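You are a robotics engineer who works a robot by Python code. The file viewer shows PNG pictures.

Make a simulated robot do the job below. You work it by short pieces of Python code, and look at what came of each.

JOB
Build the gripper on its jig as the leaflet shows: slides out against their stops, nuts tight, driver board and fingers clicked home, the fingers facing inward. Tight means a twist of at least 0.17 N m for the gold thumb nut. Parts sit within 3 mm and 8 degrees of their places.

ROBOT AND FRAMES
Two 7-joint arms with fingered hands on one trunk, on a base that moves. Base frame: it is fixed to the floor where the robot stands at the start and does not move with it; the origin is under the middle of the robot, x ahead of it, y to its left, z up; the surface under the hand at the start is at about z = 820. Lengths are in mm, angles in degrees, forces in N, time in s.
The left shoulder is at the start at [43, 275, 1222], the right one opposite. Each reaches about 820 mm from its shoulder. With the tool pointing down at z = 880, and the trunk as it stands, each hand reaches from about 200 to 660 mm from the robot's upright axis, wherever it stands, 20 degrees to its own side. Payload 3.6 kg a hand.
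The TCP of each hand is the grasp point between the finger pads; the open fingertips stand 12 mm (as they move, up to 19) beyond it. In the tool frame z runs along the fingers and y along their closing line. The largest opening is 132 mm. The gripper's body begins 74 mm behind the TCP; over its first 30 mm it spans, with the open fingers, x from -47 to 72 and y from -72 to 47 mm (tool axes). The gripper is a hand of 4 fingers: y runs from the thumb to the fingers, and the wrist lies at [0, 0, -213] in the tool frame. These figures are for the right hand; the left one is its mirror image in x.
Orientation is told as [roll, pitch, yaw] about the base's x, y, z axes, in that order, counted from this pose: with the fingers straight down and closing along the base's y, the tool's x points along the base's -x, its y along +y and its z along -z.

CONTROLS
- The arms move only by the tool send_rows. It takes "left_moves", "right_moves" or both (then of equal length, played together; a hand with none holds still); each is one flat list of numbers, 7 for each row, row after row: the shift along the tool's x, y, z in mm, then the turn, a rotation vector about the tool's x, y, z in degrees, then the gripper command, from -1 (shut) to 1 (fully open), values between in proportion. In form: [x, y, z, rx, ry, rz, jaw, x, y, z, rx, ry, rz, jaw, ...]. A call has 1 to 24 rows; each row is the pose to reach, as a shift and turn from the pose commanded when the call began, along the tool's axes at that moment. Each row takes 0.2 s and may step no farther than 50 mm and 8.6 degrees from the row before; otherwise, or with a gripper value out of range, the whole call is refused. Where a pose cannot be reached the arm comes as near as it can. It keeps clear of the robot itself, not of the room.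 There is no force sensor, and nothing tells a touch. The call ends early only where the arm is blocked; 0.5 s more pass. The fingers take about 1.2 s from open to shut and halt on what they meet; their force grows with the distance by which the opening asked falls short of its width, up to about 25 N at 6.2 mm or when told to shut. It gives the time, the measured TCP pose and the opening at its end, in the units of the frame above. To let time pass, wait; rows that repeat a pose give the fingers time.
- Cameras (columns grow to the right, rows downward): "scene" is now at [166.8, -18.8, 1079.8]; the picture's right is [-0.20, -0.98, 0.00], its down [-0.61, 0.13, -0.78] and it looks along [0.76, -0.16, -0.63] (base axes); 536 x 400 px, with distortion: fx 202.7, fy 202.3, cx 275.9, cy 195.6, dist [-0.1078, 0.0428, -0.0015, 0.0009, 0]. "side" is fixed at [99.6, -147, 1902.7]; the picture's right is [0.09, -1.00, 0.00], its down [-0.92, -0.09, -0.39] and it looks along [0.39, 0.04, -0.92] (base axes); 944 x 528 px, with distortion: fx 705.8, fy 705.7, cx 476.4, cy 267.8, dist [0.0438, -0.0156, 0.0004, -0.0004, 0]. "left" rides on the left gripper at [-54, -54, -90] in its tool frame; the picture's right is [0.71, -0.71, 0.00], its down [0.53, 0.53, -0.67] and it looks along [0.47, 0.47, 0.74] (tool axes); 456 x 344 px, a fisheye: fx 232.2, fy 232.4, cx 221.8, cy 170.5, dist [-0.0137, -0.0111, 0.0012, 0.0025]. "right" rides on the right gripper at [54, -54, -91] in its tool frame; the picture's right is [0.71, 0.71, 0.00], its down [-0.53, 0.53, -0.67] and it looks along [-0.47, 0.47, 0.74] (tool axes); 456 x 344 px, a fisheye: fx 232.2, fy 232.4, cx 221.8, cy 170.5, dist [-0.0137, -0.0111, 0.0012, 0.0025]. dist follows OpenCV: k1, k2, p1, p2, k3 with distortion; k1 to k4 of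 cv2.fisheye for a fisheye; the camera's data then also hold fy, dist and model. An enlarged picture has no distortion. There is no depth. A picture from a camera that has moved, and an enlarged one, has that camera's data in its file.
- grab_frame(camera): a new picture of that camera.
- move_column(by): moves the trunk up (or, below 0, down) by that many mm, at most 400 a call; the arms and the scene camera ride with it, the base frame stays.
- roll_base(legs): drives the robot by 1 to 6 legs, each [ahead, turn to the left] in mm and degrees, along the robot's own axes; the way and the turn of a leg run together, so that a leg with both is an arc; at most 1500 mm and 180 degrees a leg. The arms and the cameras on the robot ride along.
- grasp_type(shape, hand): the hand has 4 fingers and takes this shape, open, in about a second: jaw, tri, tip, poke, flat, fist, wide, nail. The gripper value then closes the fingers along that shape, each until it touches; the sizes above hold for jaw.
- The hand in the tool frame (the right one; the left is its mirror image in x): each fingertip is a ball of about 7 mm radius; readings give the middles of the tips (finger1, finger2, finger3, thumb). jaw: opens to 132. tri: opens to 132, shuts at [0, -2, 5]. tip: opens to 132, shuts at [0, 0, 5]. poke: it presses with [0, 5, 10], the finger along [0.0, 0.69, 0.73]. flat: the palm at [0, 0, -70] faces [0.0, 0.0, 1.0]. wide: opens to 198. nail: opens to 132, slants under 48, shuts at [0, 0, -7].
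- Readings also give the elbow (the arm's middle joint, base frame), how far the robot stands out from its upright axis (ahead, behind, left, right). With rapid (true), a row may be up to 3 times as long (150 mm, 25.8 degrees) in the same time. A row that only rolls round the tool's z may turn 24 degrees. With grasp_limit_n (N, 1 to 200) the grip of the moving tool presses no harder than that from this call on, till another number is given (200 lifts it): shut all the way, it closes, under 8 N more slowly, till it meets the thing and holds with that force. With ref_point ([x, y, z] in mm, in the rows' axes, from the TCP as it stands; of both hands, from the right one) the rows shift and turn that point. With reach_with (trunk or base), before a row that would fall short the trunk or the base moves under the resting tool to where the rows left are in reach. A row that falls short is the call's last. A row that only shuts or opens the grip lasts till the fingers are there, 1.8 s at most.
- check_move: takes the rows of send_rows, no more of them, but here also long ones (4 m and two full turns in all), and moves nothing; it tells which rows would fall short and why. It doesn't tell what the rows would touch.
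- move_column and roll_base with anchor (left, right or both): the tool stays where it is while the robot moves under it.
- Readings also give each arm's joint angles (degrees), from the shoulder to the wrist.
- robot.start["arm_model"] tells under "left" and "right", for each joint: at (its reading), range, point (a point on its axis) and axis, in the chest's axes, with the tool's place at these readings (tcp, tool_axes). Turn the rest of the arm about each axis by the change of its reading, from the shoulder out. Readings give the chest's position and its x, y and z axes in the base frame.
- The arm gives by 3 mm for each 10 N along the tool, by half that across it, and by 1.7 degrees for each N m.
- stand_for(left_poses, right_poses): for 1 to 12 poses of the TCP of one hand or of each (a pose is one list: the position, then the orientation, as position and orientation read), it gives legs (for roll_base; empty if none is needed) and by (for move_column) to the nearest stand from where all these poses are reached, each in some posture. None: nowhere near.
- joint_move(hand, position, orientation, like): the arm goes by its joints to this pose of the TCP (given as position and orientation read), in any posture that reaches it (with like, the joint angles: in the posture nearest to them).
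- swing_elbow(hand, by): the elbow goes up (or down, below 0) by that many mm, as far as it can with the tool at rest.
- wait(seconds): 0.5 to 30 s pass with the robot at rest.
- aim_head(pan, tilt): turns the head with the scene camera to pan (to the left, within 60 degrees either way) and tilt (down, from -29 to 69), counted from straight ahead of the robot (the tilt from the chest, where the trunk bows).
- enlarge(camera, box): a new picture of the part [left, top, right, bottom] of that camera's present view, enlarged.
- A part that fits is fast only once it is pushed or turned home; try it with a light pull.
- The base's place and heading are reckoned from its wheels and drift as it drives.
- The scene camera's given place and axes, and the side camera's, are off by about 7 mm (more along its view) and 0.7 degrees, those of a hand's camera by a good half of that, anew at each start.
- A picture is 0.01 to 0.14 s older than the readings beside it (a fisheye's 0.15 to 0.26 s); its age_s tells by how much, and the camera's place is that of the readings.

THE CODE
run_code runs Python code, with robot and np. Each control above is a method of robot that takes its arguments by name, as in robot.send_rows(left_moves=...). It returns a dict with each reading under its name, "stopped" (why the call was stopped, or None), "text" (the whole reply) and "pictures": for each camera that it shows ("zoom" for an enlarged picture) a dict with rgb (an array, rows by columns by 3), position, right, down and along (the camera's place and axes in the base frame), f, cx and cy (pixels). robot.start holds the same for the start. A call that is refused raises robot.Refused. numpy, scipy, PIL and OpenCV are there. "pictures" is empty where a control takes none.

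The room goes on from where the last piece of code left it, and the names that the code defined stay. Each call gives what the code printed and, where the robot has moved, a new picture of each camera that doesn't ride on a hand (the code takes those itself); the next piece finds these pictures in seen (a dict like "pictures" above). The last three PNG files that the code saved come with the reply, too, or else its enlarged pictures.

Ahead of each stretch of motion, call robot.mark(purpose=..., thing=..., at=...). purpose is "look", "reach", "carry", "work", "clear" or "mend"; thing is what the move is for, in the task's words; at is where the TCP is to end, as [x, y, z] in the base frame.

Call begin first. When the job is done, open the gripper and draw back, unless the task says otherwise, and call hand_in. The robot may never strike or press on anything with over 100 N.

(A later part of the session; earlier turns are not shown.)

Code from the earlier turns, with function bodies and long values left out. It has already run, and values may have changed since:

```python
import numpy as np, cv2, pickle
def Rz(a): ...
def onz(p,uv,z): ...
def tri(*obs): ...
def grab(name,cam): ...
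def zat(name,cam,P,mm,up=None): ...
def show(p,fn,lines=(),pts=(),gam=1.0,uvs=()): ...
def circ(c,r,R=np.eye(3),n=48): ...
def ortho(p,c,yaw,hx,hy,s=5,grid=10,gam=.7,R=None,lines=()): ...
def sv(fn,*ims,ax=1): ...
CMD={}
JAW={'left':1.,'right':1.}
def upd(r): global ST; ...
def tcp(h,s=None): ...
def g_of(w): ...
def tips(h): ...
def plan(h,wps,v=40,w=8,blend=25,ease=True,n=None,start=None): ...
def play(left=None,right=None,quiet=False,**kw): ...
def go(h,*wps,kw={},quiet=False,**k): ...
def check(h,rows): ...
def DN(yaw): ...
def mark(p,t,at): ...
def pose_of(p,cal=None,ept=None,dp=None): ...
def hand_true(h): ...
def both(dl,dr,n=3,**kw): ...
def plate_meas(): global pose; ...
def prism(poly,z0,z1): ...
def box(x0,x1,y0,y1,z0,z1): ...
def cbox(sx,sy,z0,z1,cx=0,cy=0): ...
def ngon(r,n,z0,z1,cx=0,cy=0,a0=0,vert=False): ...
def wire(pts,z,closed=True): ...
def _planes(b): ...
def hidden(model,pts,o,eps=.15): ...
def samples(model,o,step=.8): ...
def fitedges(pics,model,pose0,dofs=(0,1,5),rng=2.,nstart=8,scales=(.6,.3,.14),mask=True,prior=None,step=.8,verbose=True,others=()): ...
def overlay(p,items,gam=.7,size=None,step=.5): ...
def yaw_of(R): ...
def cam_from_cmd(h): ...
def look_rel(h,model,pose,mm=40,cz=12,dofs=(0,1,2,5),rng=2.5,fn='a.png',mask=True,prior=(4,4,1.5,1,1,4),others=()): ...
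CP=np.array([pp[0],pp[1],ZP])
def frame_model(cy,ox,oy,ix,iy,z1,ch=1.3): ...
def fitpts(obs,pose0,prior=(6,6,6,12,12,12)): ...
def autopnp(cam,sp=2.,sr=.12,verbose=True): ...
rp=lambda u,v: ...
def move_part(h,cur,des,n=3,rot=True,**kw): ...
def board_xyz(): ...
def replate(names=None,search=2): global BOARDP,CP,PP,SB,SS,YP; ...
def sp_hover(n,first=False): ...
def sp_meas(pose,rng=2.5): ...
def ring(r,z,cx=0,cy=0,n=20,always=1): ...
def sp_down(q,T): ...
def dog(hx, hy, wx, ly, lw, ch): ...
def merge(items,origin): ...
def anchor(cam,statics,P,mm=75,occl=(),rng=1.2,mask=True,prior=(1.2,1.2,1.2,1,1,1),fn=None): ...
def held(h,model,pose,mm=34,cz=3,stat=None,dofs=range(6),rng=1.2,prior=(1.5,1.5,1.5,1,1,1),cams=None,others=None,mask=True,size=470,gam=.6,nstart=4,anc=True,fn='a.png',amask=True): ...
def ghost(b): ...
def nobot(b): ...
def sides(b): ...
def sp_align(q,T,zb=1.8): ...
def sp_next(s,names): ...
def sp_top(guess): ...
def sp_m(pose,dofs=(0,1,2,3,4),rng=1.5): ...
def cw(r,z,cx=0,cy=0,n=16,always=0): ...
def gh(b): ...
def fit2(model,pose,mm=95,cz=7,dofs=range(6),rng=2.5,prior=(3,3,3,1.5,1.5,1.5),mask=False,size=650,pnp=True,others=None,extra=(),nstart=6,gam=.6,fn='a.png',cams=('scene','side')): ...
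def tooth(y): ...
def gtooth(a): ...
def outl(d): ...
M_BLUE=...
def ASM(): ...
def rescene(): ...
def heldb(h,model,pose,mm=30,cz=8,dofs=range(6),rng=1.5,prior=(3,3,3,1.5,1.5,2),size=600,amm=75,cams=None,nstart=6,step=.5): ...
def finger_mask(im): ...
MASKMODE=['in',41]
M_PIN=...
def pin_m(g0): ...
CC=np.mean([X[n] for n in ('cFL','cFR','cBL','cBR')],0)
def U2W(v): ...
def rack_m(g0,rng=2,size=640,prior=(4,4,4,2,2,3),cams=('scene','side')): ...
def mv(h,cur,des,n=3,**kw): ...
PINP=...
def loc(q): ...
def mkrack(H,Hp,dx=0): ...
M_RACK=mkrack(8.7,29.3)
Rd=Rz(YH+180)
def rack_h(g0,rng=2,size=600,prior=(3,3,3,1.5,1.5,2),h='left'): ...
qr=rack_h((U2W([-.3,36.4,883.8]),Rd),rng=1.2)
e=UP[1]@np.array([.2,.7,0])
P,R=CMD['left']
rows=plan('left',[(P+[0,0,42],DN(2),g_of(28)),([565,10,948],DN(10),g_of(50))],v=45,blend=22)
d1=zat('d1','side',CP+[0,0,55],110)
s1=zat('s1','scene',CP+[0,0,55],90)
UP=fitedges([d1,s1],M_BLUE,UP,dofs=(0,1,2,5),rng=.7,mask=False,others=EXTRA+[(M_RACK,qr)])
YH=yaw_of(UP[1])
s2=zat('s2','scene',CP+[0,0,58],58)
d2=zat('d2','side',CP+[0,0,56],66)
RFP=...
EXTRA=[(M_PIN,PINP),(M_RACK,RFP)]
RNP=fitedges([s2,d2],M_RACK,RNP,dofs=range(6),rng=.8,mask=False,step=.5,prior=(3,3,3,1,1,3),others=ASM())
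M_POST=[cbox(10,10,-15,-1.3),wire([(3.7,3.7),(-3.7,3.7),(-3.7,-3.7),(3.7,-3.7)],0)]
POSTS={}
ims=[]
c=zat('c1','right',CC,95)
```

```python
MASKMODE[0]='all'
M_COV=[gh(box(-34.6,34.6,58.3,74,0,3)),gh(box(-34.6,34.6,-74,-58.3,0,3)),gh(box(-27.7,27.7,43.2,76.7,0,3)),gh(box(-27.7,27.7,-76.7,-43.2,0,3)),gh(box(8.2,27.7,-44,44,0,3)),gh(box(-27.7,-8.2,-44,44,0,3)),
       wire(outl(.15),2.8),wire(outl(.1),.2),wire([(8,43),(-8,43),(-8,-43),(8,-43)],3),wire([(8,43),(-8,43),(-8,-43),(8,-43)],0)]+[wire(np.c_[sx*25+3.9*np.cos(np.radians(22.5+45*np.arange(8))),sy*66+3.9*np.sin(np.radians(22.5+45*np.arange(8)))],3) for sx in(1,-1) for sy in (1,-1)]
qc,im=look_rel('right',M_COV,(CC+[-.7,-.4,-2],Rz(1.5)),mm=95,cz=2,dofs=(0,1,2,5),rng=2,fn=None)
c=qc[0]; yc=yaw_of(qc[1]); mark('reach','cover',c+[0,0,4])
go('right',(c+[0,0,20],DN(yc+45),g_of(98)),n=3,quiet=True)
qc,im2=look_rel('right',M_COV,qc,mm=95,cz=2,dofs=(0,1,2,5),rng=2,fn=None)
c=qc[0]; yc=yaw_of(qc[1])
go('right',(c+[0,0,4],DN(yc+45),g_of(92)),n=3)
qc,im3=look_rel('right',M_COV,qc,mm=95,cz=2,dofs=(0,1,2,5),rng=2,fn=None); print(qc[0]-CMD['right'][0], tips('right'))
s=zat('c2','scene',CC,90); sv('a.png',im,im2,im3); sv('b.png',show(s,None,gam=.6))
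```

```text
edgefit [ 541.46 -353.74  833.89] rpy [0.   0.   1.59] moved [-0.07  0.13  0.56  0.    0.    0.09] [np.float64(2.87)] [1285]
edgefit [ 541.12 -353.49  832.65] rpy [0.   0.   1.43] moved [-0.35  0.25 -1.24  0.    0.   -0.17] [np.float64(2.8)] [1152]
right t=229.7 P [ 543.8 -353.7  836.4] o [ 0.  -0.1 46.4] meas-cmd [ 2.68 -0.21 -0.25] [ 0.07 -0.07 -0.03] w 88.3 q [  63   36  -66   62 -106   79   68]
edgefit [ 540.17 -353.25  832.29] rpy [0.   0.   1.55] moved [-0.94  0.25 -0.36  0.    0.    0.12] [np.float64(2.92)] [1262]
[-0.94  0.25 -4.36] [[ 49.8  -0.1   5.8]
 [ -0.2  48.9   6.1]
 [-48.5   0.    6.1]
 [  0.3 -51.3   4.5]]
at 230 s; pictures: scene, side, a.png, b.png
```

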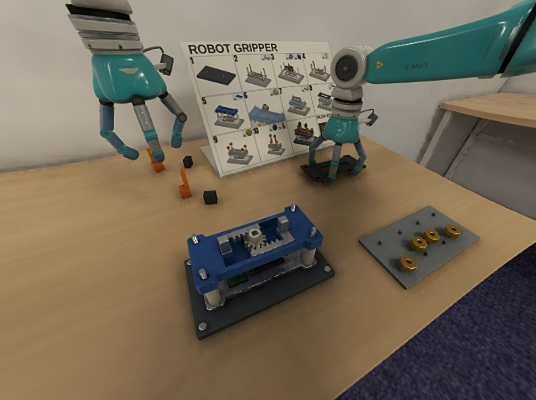

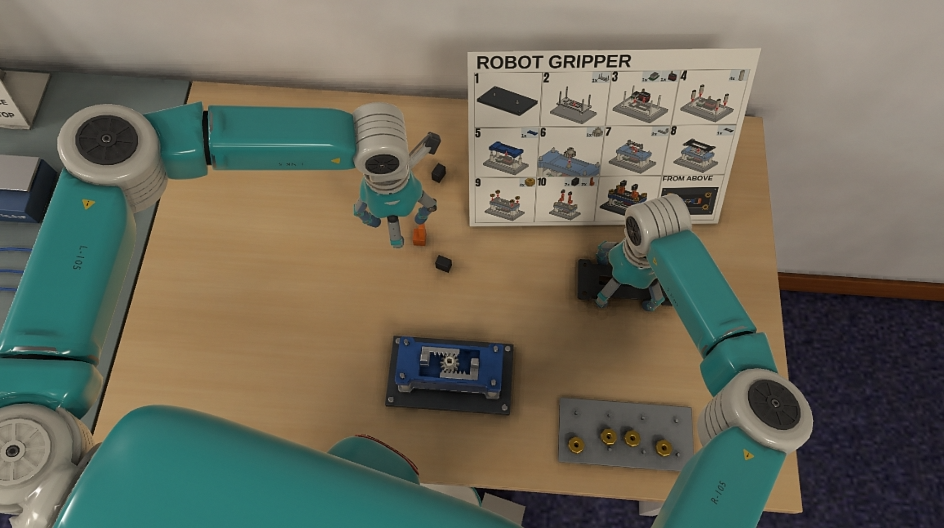

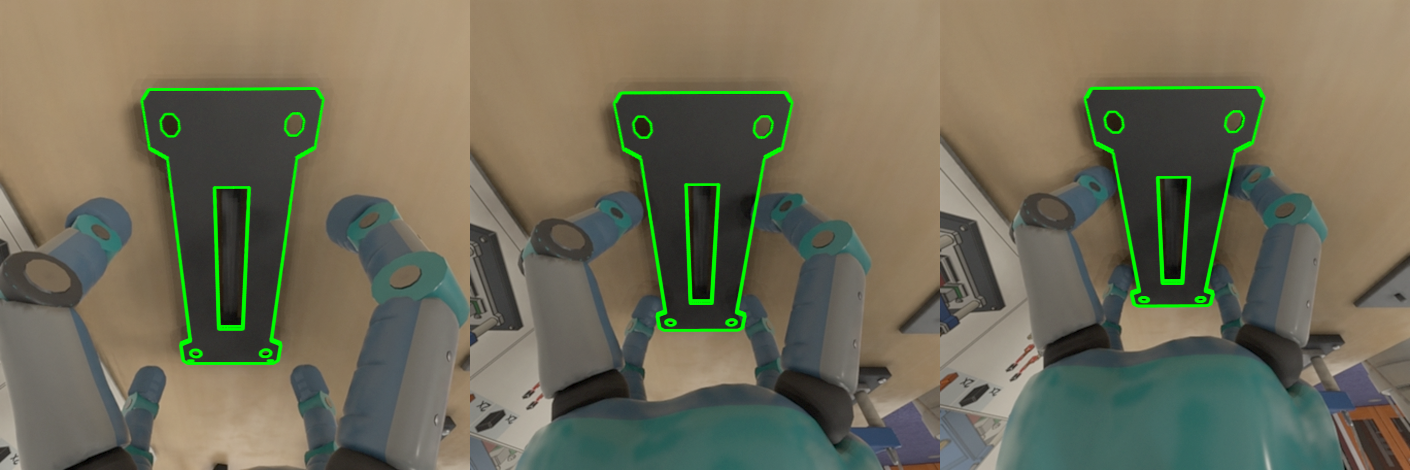

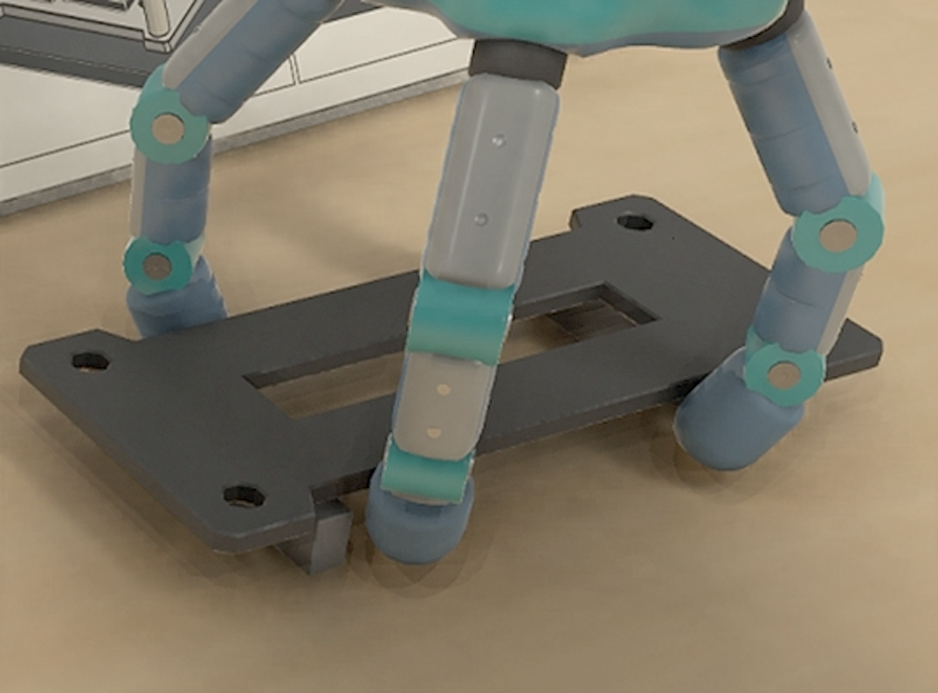

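```python
P,R=CMD['right']; P=P+[-.8,.2,.2]
play(right=[(P,R,g_of(79)),(P,R,g_of(69)),(P,R,g_of(69))],grasp_limit_n=200); print(tips('right'))
mark('carry','cover',[CP[0],CP[1],902])
play(right=[(P+[0,0,z],R,JAW['right']) for z in (3,9,18,30)]); print(tips('right'))
qc2,im=look_rel('right',M_COV,(qc[0]+[0,0,30],qc[1]),mm=95,cz=2,dofs=range(6),rng=2,prior=(3,3,3,2,2,2),fn=None); print(qc2[0]-CMD['right'][0])
s=zat('c2','scene',CC+[0,0,25],90); sv('a.png',im,show(s,None,gam=.6))
```

```text
right t=231.2 P [ 543.8 -353.6  836.6] o [ 0.  -0.2 46.4] meas-cmd [ 3.48 -0.31 -0.25] [ 0.14 -0.14 -0.03] w 68.8 q [  63   36  -66   62 -106   79   68]
[[ 40.9  -0.4   5.8]
 [  0.2  41.1   5.6]
 [-41.6   0.3   7.1]
 [  0.2 -39.8   4.9]]
right t=232.5 P [ 542.3 -353.3  867.2] o [-0.1 -0.2 46.4] meas-cmd [ 1.98 -0.01  0.35] [ 0.08 -0.21 -0.03] w 68.9 q [  65   38  -65   66 -105   82   69]
[[ 42.   -0.1   6.3]
 [  0.2  41.1   5.6]
 [-41.5  -0.2   5.8]
 [  0.2 -39.8   4.9]]
edgefit [ 543.47 -355.1   856.88] rpy [ 0.42 -0.94  0.01] moved [ 3.3  -1.85 -5.41  0.43 -0.93 -1.53] [np.float64(1.05)] [1119]
[ 3.16 -1.81 -9.98]
at 233 s; pictures: scene, side, a.png
```

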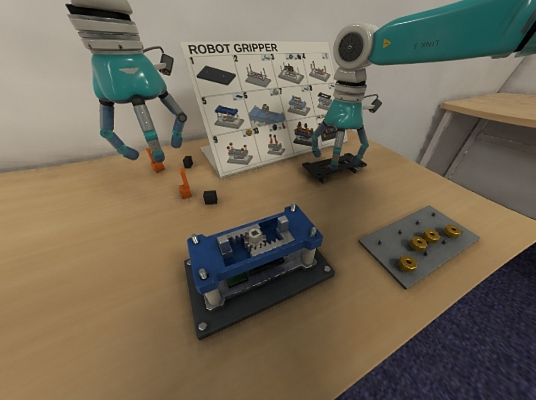

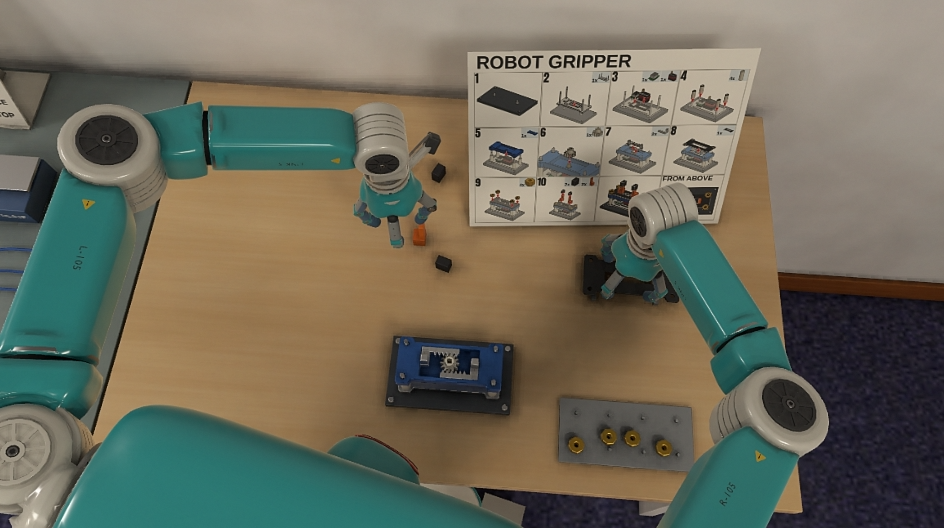

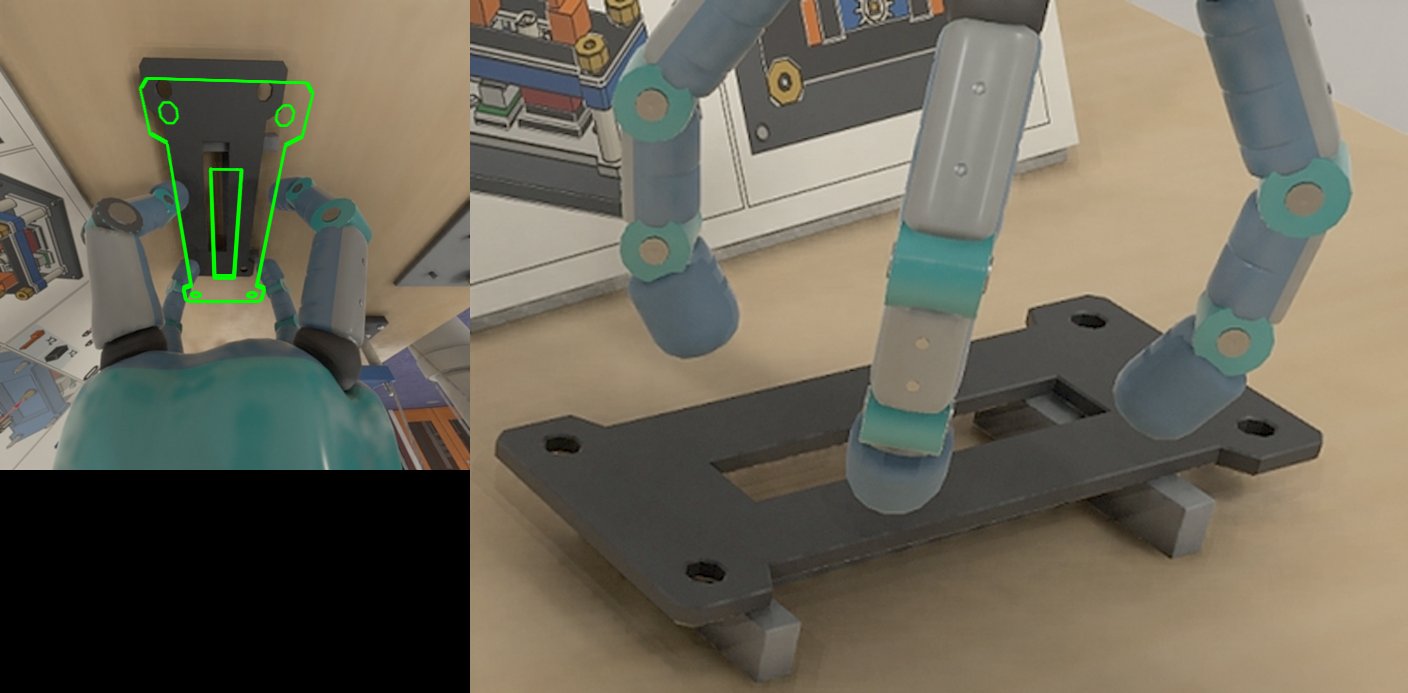

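```python
qc,im=look_rel('right',M_COV,(qc[0]+[7,-8,0],Rz(1.5)),mm=95,cz=2,dofs=(0,1,2,5),rng=5,prior=(9,9,2,2,2,6),fn=None)
qc,im=look_rel('right',M_COV,qc,mm=95,cz=2,dofs=range(6),rng=1,prior=(3,3,3,2,2,2),fn=None)
s=zat('c2','scene',CC+[5,-5,0],95); d=zat('c3','side',CC+[5,-5,0],120)
qw=fitedges([s,d],M_COV,(qc[0]+[2,0,0],qc[1]),dofs=range(6),rng=2,prior=(4,4,3,2,2,2))
sv('a.png',im,overlay(s,[(M_COV,qw)],size=470),overlay(d,[(M_COV,qw)],size=470))
```

```text
edgefit [ 549.73 -362.3   833.51] rpy [0.   0.   0.31] moved [ 2.56 -1.05  1.22  0.    0.   -1.19] [np.float64(2.72)] [1141]
edgefit [ 549.78 -362.3   833.65] rpy [-0.33 -0.22  0.19] moved [ 0.06  0.    0.14 -0.33 -0.23 -0.12] [np.float64(2.68)] [1157]
edgefit [ 551.26 -362.14  832.69] rpy [-0.13 -0.51  0.15] moved [-0.53  0.15 -0.96  0.2  -0.29 -0.04] [np.float64(2.72), np.float64(2.28)] [1214, 847]
at 233 s; pictures: a.png
```

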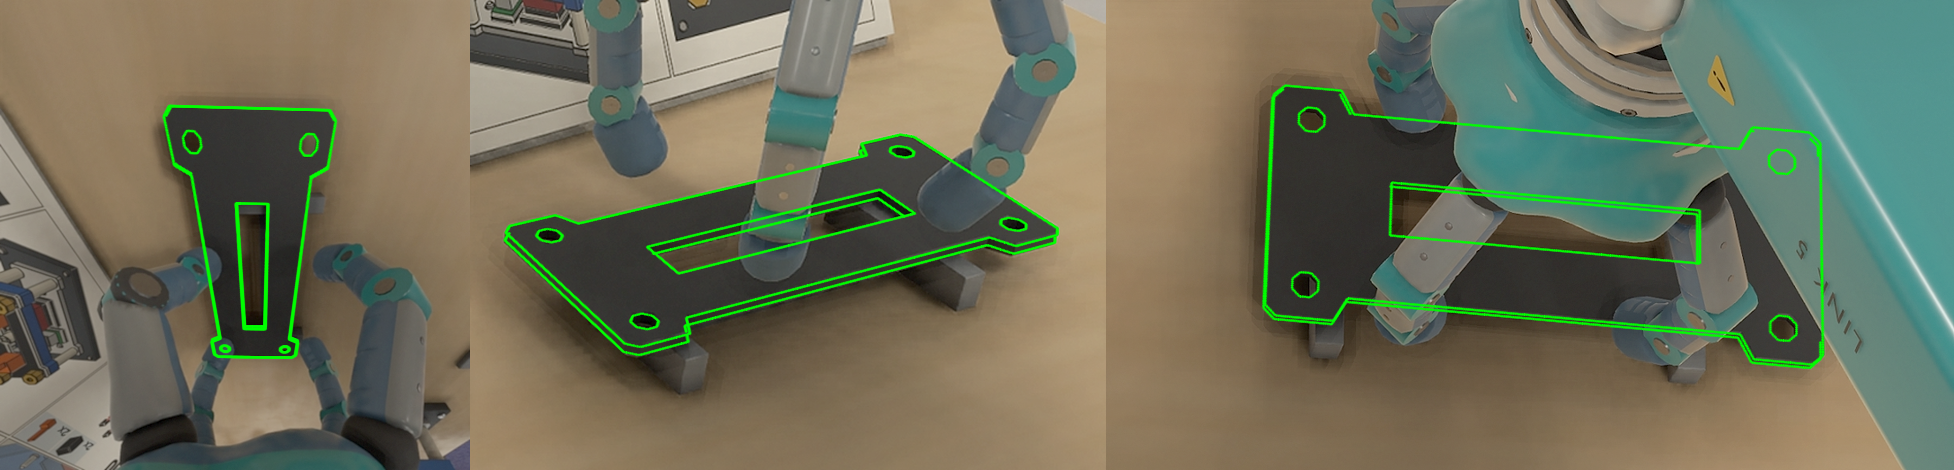

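```python
c=np.array([qc[0][0],-354.0,833.0]); yc=.2
mark('mend','cover',c+[0,0,6.8])
go('right',(c+[0,0,21],DN(yc+45),g_of(96)),(c+[0,0,7.0],None,g_of(93)),v=12,blend=4)
qc,im=look_rel('right',M_COV,(qc[0],Rz(.2)),mm=95,cz=2,dofs=(0,1,2,5),rng=2,fn=None); print(qc[0]-CMD['right'][0], tips('right'))
P,R=CMD['right']; P=np.array([qc[0][0],P[1],qc[0][2]+6.9])
play(right=[(P,R,g_of(86))],quiet=True)
play(right=[(P,R,-1)]*2,grasp_limit_n=6); print(tips('right'))
qc2,im=look_rel('right',M_COV,qc,mm=95,cz=2,dofs=range(6),rng=2,prior=(3,3,3,2,2,2),fn=None); print(qc2[0]-CMD['right'][0])
s=zat('c2','scene',CC+[5,-3,3],70); sv('a.png',im,show(s,None,gam=.55))
```

```text
right t=233.7 P [ 550.6 -353.6  839.7] o [ 0.1 -0.1 45.4] meas-cmd [ 0.82  0.4  -0.3 ] [0.14 0.   0.2 ] w 91.4 q [  64   34  -66   58 -105   79   67]
edgefit [ 550.06 -362.15  831.7 ] rpy [0.   0.   0.18] moved [ 0.28  0.14 -1.95  0.    0.   -0.02] [np.float64(2.83)] [1238]
[ 0.28 -8.15 -8.3 ] [[ 52.1   0.2   5.2]
 [ -0.5  53.2   4.6]
 [-53.4   0.1   4.7]
 [ -0.2 -54.1   5.2]]
right t=235.8 P [ 554.1 -353.9  837.8] o [ 0.1 -0.1 45.4] meas-cmd [ 4.04  0.1  -0.8 ] [0.14 0.   0.2 ] w 65.5 q [  64   34  -66   58 -105   79   67]
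[[ 36.5   0.2   4.5]
 [ -0.1  36.7   3.4]
 [-39.    0.4   5.4]
 [ -0.1 -40.7   5.8]]
edgefit [ 547.72 -365.65  840.56] rpy [ 0.69 16.06  1.18] moved [-2.34 -3.5   8.86  0.5  16.07  0.9 ] [np.float64(2.75)] [1164]
[ -2.34 -11.65   1.96]
at 236 s; pictures: scene, side, a.png
```

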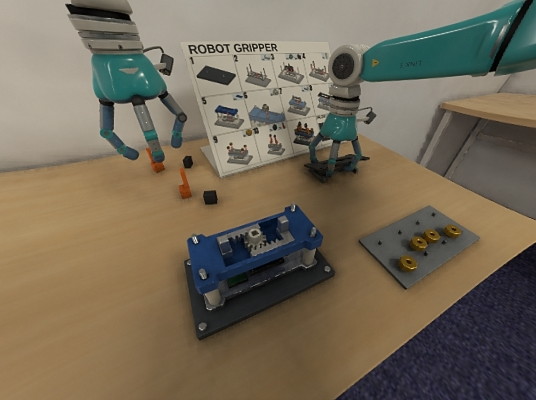

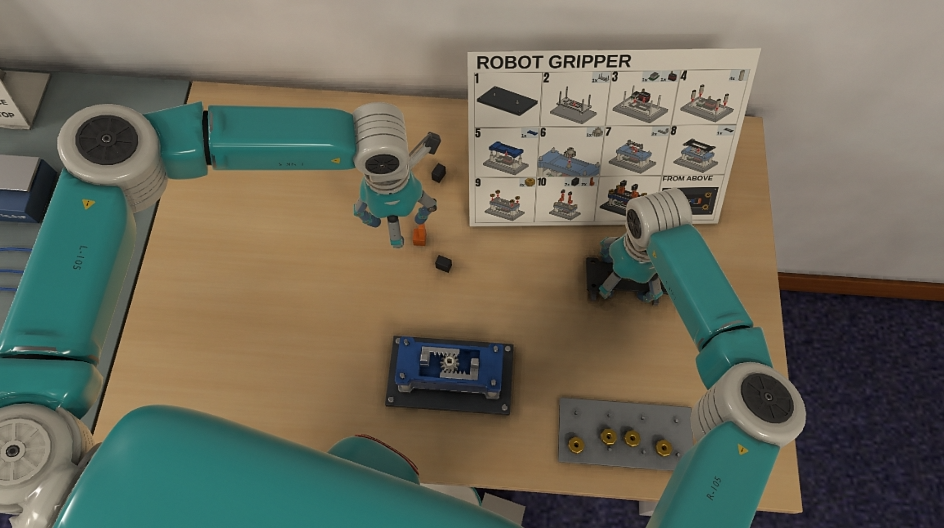

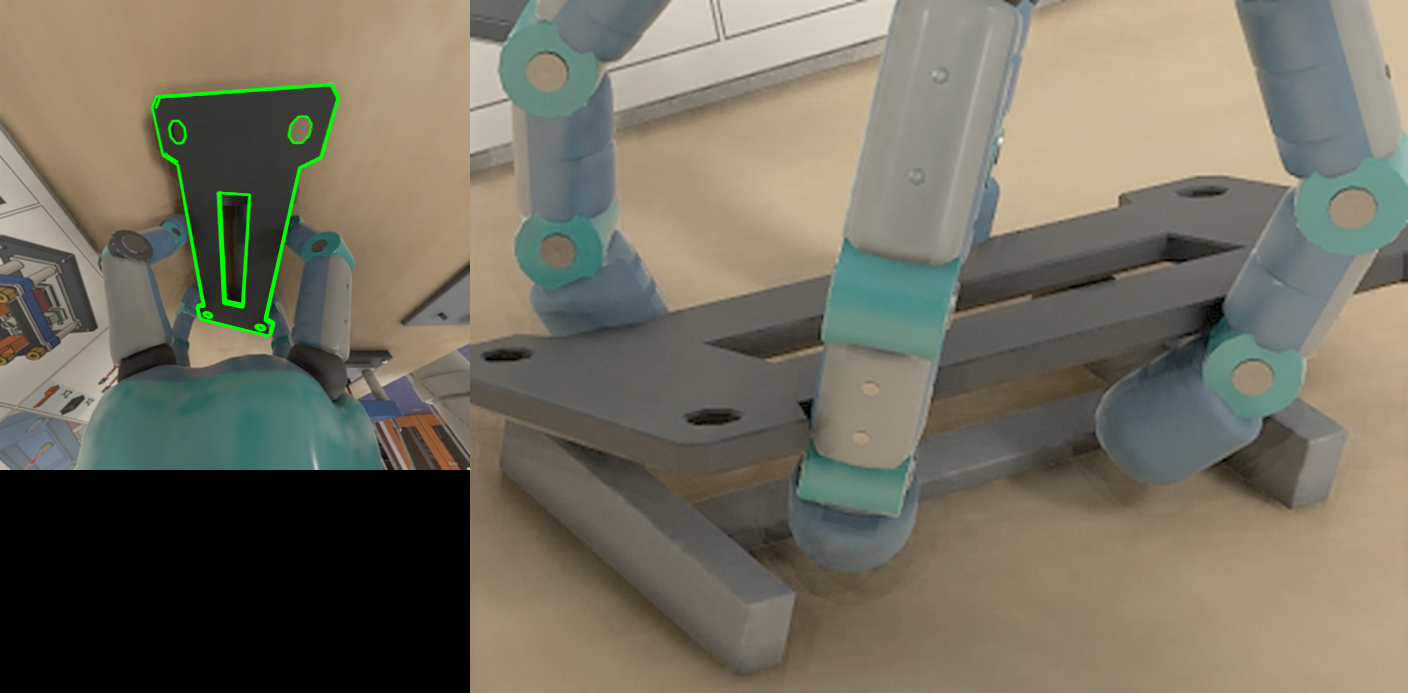

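```python
P,R=CMD['right']; mark('mend','cover',P)
play(right=[(P+[0,0,.01*i],R,g_of(w)) for i,w in enumerate((69,73,77,82,88,96))],grasp_limit_n=200); print(tips('right'))
qc,im=look_rel('right',M_COV,(qc[0]+[0,-3,0],Rz(.5)),mm=95,cz=2,dofs=(0,1,2,5),rng=5,prior=(9,9,2,2,2,6),fn=None)
s=zat('c2','scene',CC+[5,-5,0],95); d=zat('c3','side',CC+[5,-5,0],120)
qw=fitedges([s,d],M_COV,(qc[0]+[2,0,0],qc[1]),dofs=range(6),rng=2,prior=(4,4,3,2,2,2))
sv('a.png',im,overlay(s,[(M_COV,qw)],size=470),overlay(d,[(M_COV,qw)],size=470))
d=grab('d','side'); s=grab('s','scene')
print(onz(d,[(470,226),(718,224)],821))
print(tri((d,(470,226)),(s,(221,174))), tri((d,(469,53)),(s,(181,39))))
```

```text
right t=238.5 P [ 554.1 -353.9  838. ] o [ 0.1 -0.1 45.4] meas-cmd [ 4.04  0.1  -0.65] [0.14 0.   0.2 ] w 95.7 q [  64   34  -66   58 -105   79   67]
[[ 53.9   0.1   4.9]
 [  0.   53.6   6.2]
 [-54.3   0.1   5.7]
 [ -0.9 -55.3   4.9]]
edgefit [ 550.79 -363.29  832.51] rpy [0.   0.   0.34] moved [ 0.73  1.86  0.81  0.    0.   -0.16] [np.float64(2.86)] [1227]
edgefit [ 551.96 -363.3   832.76] rpy [-0.11 -0.52  0.32] moved [-0.83 -0.    0.25 -0.11 -0.52 -0.01] [np.float64(2.77), np.float64(2.37)] [1081, 765]
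[[ 625.31  -91.49  821.  ]
 [ 671.67 -510.05  821.  ]]
(array([618.02, -92.77, 835.55]), array([0.5, 0.5])) (array([ 765.65,  -76.55, 1089.65]), array([0., 0.]))
at 238 s; pictures: scene, side, a.png
```

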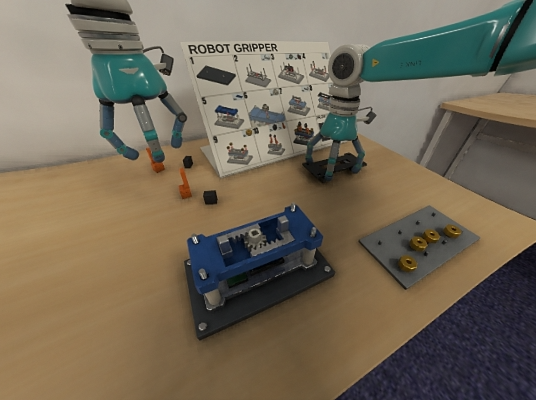

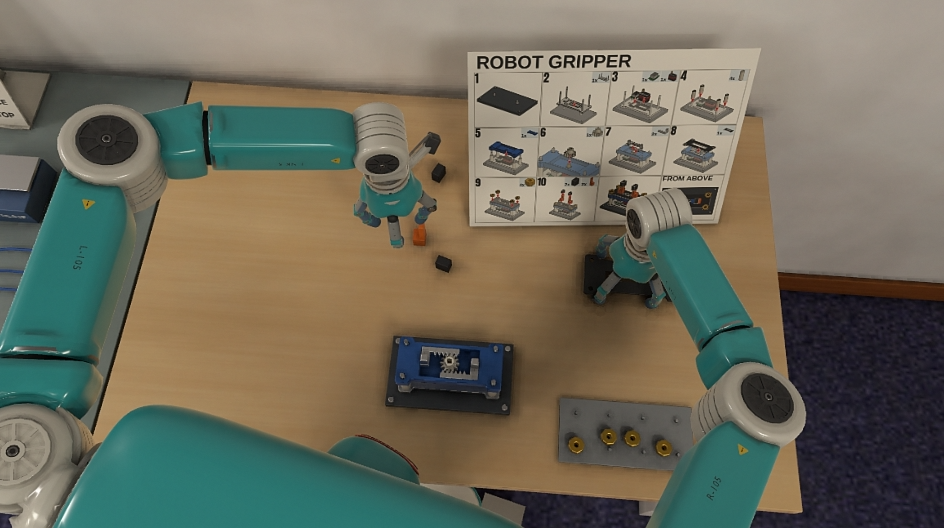

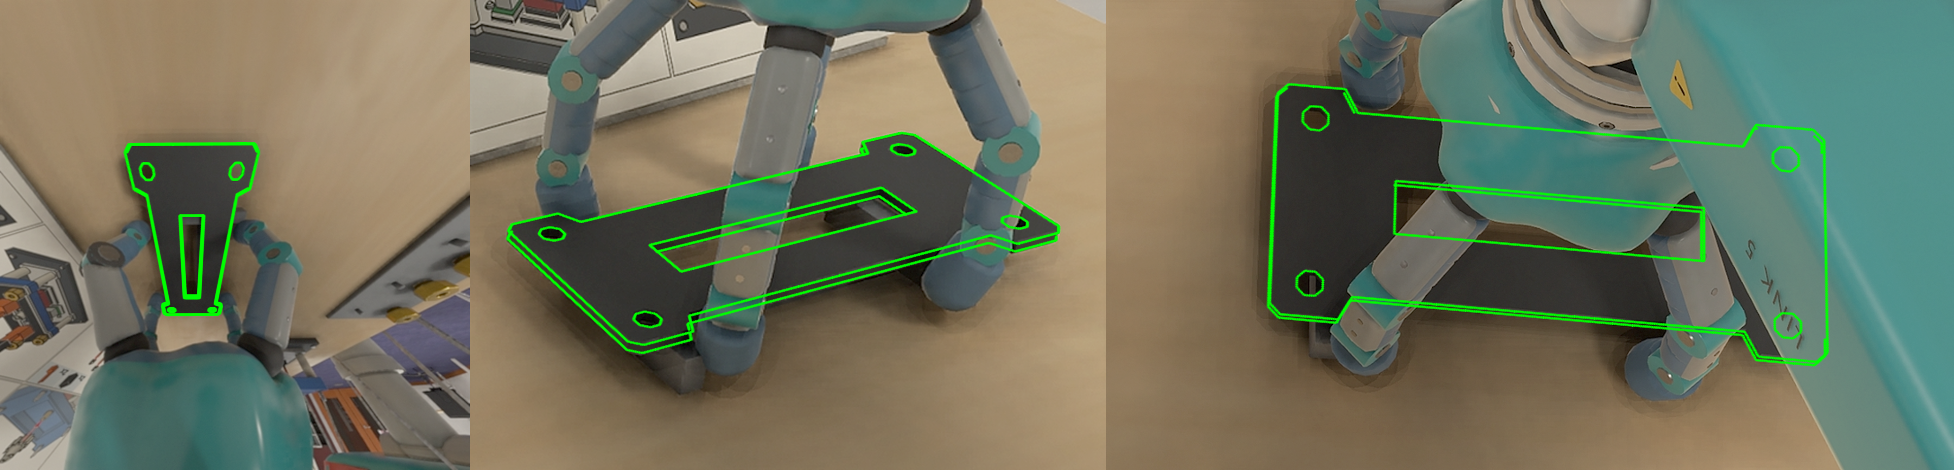

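```python
P,R=CMD['right']; c=qc[0].copy(); yc=.33
mark('mend','cover',c+[0,0,8.5])
go('right',(P+[0,-3,24],),n=3,quiet=True)
upd(robot.grasp_type(shape='tip',hand='right')); JAW['right']=1; print(tips('right'))
go('right',(c+[0,0,24],DN(yc+90),g_of(74)),w=8); print(tips('right'))
qc,im=look_rel('right',M_COV,qc,mm=95,cz=2,dofs=(0,1,2,5),rng=3,fn=None); print(qc[0]-CMD['right'][0])
c=qc[0].copy()
go('right',(c+[0,0,8.6],DN(yaw_of(qc[1])+90),g_of(68)),n=3); print(tips('right'))
qc,im=look_rel('right',M_COV,qc,mm=95,cz=2,dofs=(0,1,2,5),rng=2,fn=None); print(qc[0]-CMD['right'][0])
s=zat('c2','scene',qw[0]+[0,0,5],60); sv('a.png',im,show(s,None,gam=.55))
```

```text
[[ 93.2   0.4  -6.1]
 [  0.1  70.6   6.6]
 [-90.5   0.   -4.3]
 [  0.  -73.1   4.7]]
right t=242.3 P [ 553.5 -363.5  855.8] o [-0.2  0.  90.3] meas-cmd [ 2.71 -0.21 -0.71] [ 0.   -0.2  -0.03] w 65.9 q [  66   37  -68   60 -102   79   22]
[[ 94.6  -0.2  -9.3]
 [  0.   35.6   4.2]
 [-95.8   0.2  -9.2]
 [  0.3 -41.9   5.3]]
edgefit [ 550.95 -362.6   832.25] rpy [0.   0.   0.25] moved [ 0.16  0.69 -0.26  0.    0.   -0.09] [np.float64(2.71)] [1247]
[  0.16   0.69 -24.26]
right t=243.6 P [ 553.7 -361.9  840.2] o [-0.2  0.  90.3] meas-cmd [ 2.75  0.7  -0.65] [ 0.   -0.2   0.05] w 68.0 q [  65   35  -69   58 -103   77   21]
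[[ 96.3  -0.1 -10.4]
 [  0.1  41.    5.6]
 [-94.7   0.7  -8.4]
 [ -0.8 -41.3   6.1]]
edgefit [ 550.1  -363.72  830.56] rpy [0.   0.   0.29] moved [-0.85 -1.12 -1.69  0.    0.    0.04] [np.float64(2.51)] [1203]
[ -0.85  -1.12 -10.29]
at 244 s; pictures: scene, side, a.png
```

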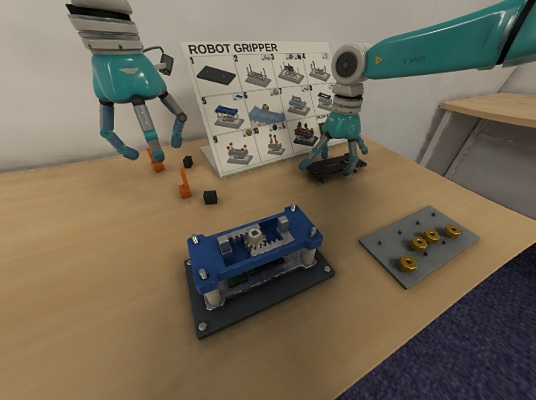

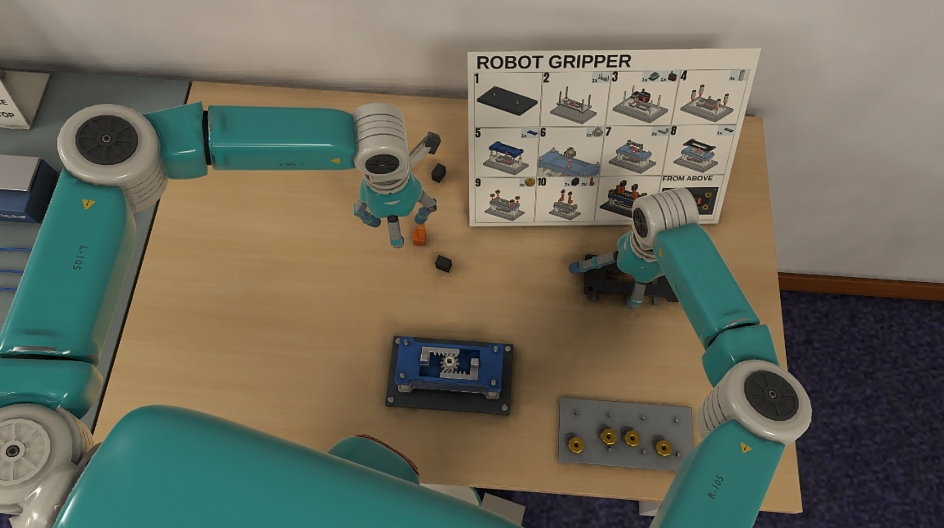

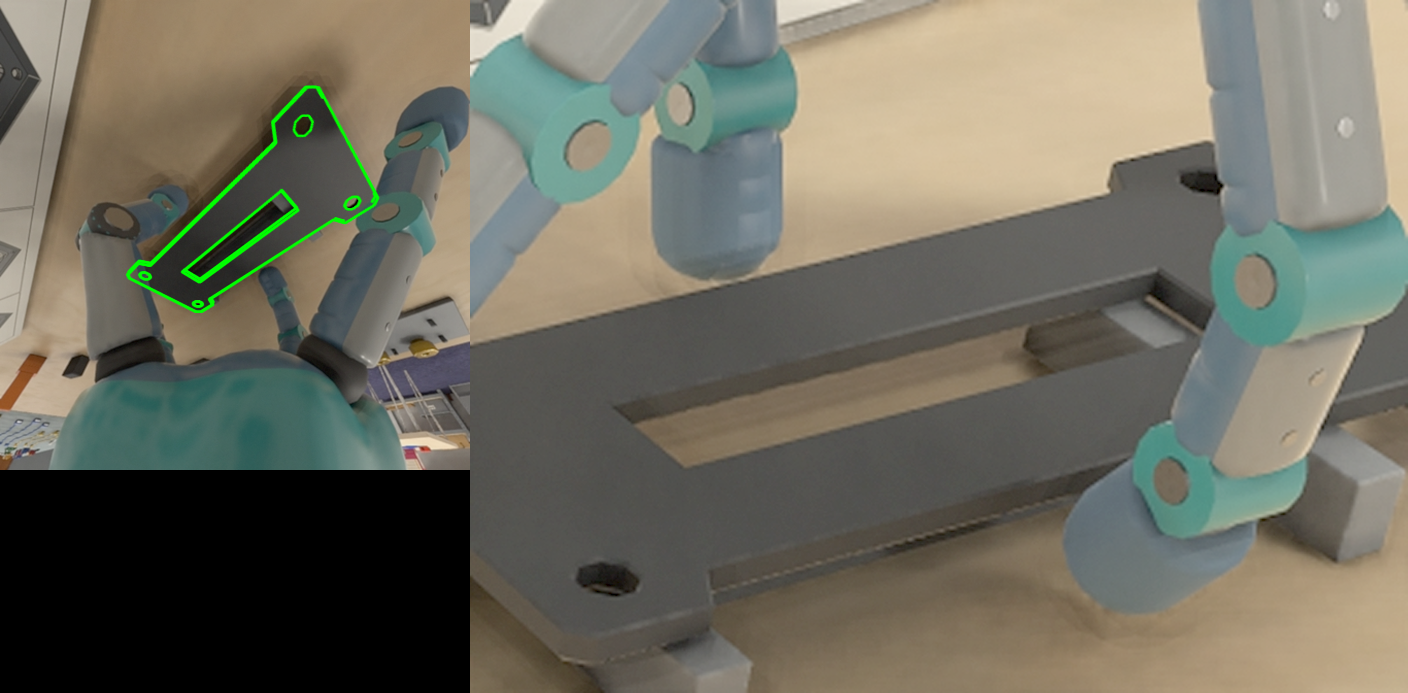

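```python
rescene()
s=zat('c2','scene',qw[0]+[0,0,5],60); d=zat('c3','side',qw[0]+[-15,0,5],70); s1=zat('c4','scene',qw[0],95)
qw=fitedges([s1,d],M_COV,qw,dofs=(0,1,2,5),rng=1,prior=(4,4,3,2,2,2))
Pt,Rt=tcp('right'); TP=Pt+tips('right')@Rt.T; print(TP)
def ballring(p,c,r):
    o,_=pose_of(p); v=(c-o)/np.linalg.norm(c-o); a=np.cross(v,[0,0,1]); a/=np.linalg.norm(a); b=np.cross(v,a); return circ(c,r,np.c_[a,b,v])
sv('a.png',*[show(p,None,gam=.55,lines=[ballring(p,TP[i],7) for i in (1,3)]+[(np.array([qw[0]+qw[1]@[x,y,z] for y in(-50,50)]),1) for x in(-28,28) for z in (0,3)],pts=TP[[1,3]]) for p in (s,d)])
```

```text
pnp scene dp [-0.13  0.08  0.06  0.01 -0.01  0.  ] +- [0.19 0.2  0.17] used {'jFL': 0.3, 'jFR': 0.5, 'jBL': 0.3, 'rFLj': 0.3, 'rFRj': 0.7, 'rBLj': 0.1, 'rBRj': 0.2}
edgefit [ 551.93 -363.43  832.64] rpy [-0.11 -0.52  0.34] moved [-0.04 -0.13 -0.11  0.    0.    0.02] [np.float64(2.76), np.float64(2.4)] [1108, 630]
[[ 554.27 -458.2   850.6 ]
 [ 512.72 -362.21  834.46]
 [ 552.47 -267.21  848.6 ]
 [ 595.02 -360.88  834.24]]
at 244 s; pictures: a.png
```

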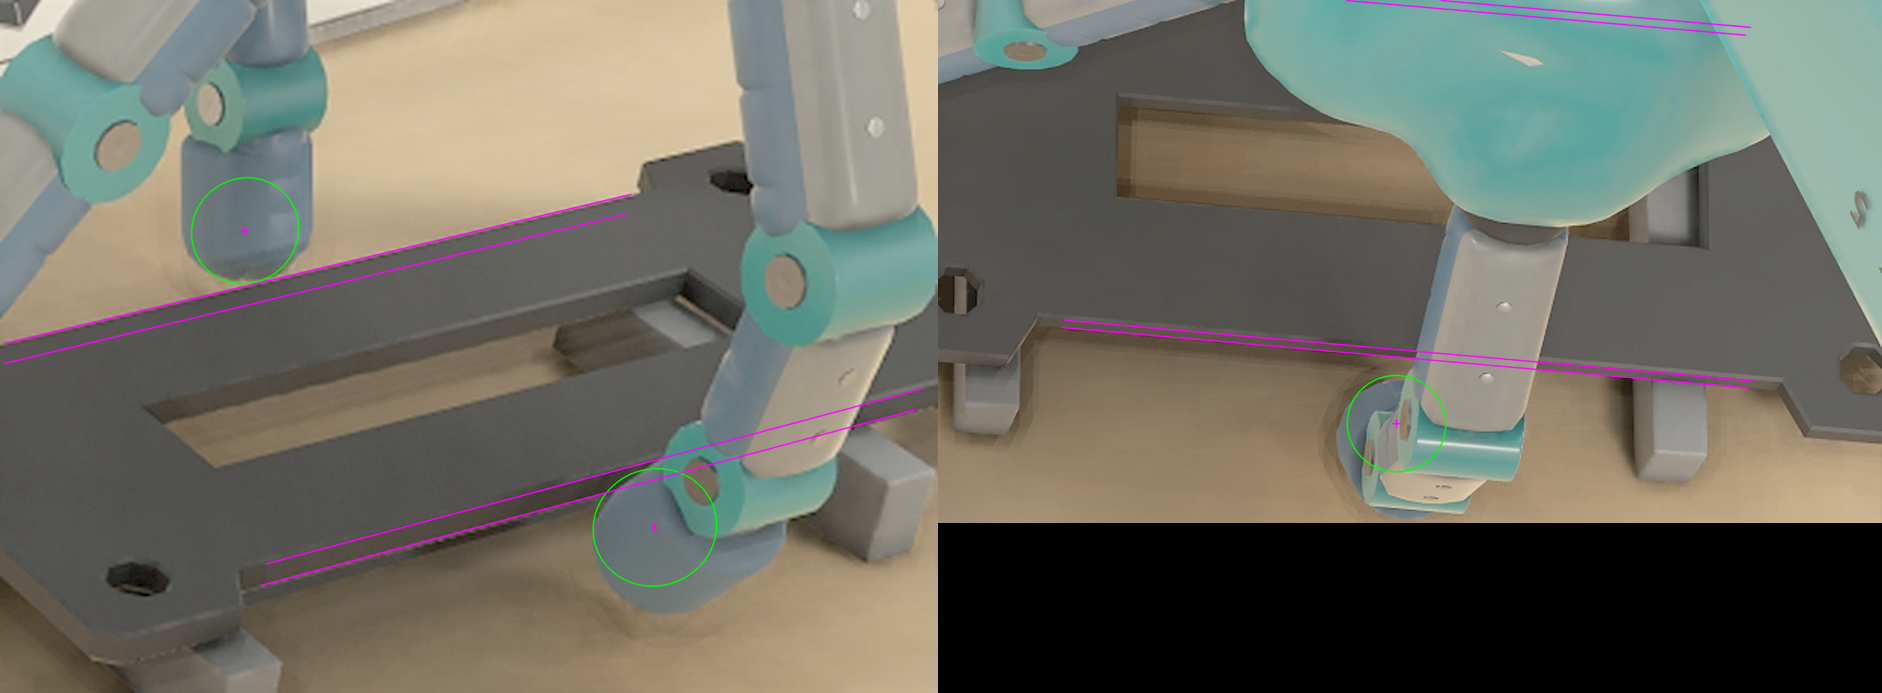

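```python
P,R=CMD['right']; P=P+[-.8,-1.0,-.2]
play(right=[(P,R,g_of(62))],quiet=True)
play(right=[(P,R,-1)]*2,grasp_limit_n=10); print(tips('right'))
qc2,im=look_rel('right',M_COV,qc,mm=95,cz=2,dofs=range(6),rng=2,prior=(3,3,3,3,3,2),fn=None); print(qc2[0]-CMD['right'][0])
s=zat('c2','scene',qw[0]+[0,0,5],60); sv('a.png',im,show(s,None,gam=.55))
```

```text
right t=245.7 P [ 553.1 -361.6  840.8] o [-0.3  0.  90.3] meas-cmd [2.95 2.   0.15] [ 0.   -0.3   0.05] w 51.9 q [  65   36  -69   58 -103   78   21]
[[ 83.7  -0.1   0.5]
 [ -0.2  31.9   5.2]
 [-86.8   0.5  -1.2]
 [ -0.1 -32.5   4.8]]
edgefit [ 551.05 -363.5   831.57] rpy [ 0.46 -0.2   0.24] moved [ 0.95  0.22  1.01  0.46 -0.19 -0.05] [np.float64(2.33)] [1057]
[ 0.9   0.1  -9.08]
at 246 s; pictures: scene, side, a.png
```

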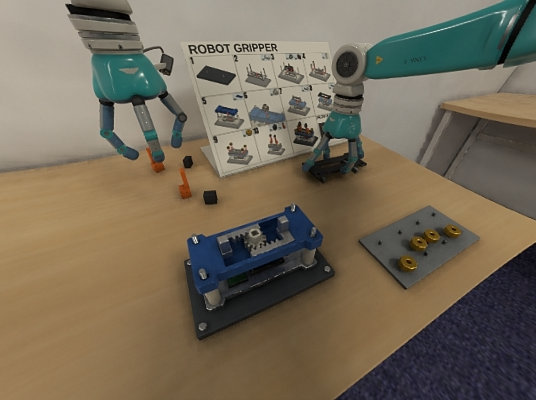

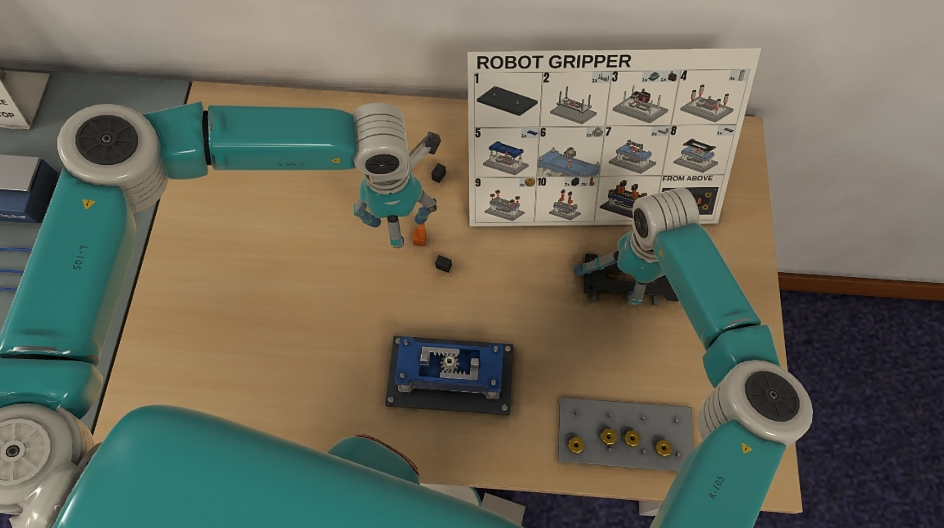

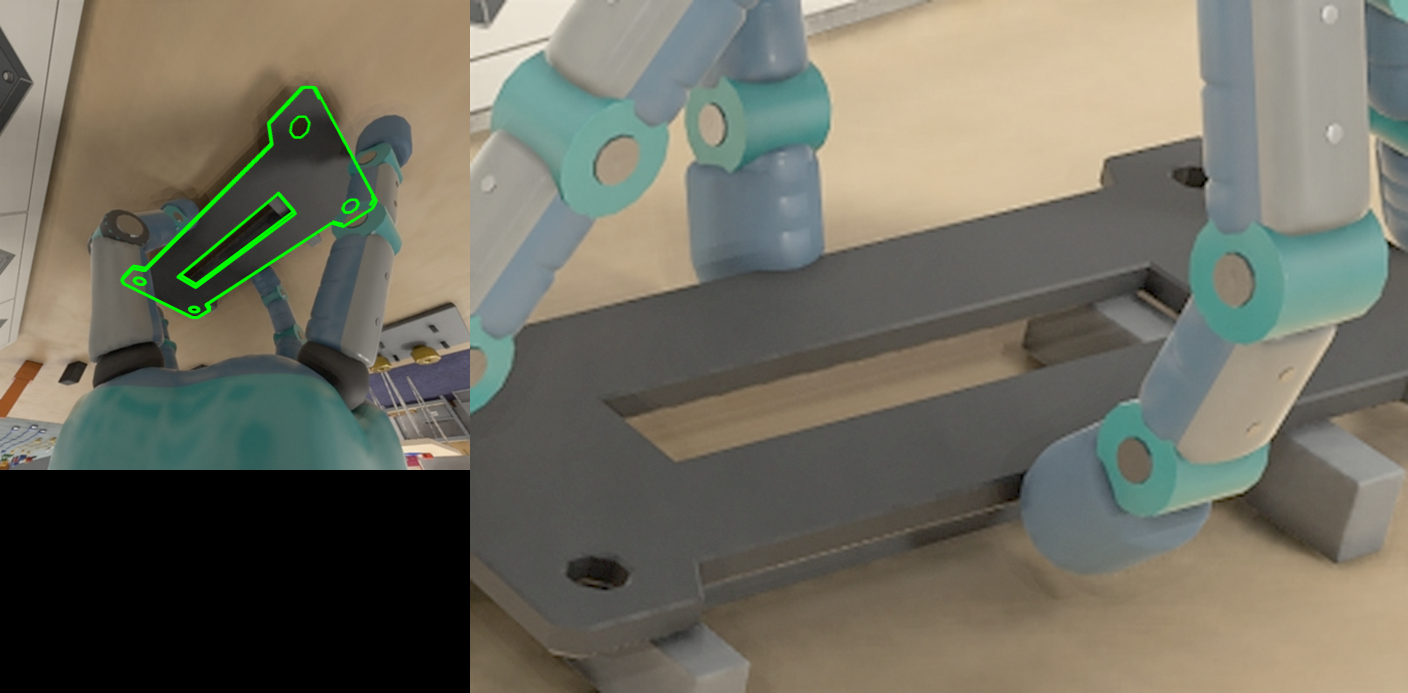

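```python
P,R=CMD['right']; mark('carry','cover',[CP[0],CP[1],902])
play(right=[(P+[0,0,z],R,-1) for z in (2,6,13,22)]); print(tips('right'))
qc2,im=look_rel('right',M_COV,(qc2[0]+[0,0,22],qc2[1]),mm=95,cz=2,dofs=range(6),rng=2,prior=(3,3,3,5,3,2),fn=None); print(qc2[0]-CMD['right'][0])
s=zat('c2','scene',qw[0]+[0,0,20],95); sv('a.png',im,show(s,None,gam=.55))
```

```text
right t=247.0 P [ 553.1 -363.7  861.3] o [-0.2  0.  90.3] meas-cmd [ 2.95 -0.1  -1.35] [ 0.   -0.2   0.05] w 52.3 q [  67   37  -68   60 -102   80   22]
[[ 79.1   0.    2.9]
 [ -0.2  31.9   5.2]
 [-85.5   0.3   0. ]
 [ -0.1 -32.5   4.8]]
edgefit [ 551.55 -362.92  854.07] rpy [3.8  0.25 0.53] moved [0.5  0.58 0.49 3.34 0.47 0.29] [np.float64(2.69)] [1061]
[ 1.39  0.68 -8.59]
at 247 s; pictures: scene, side, a.png
```

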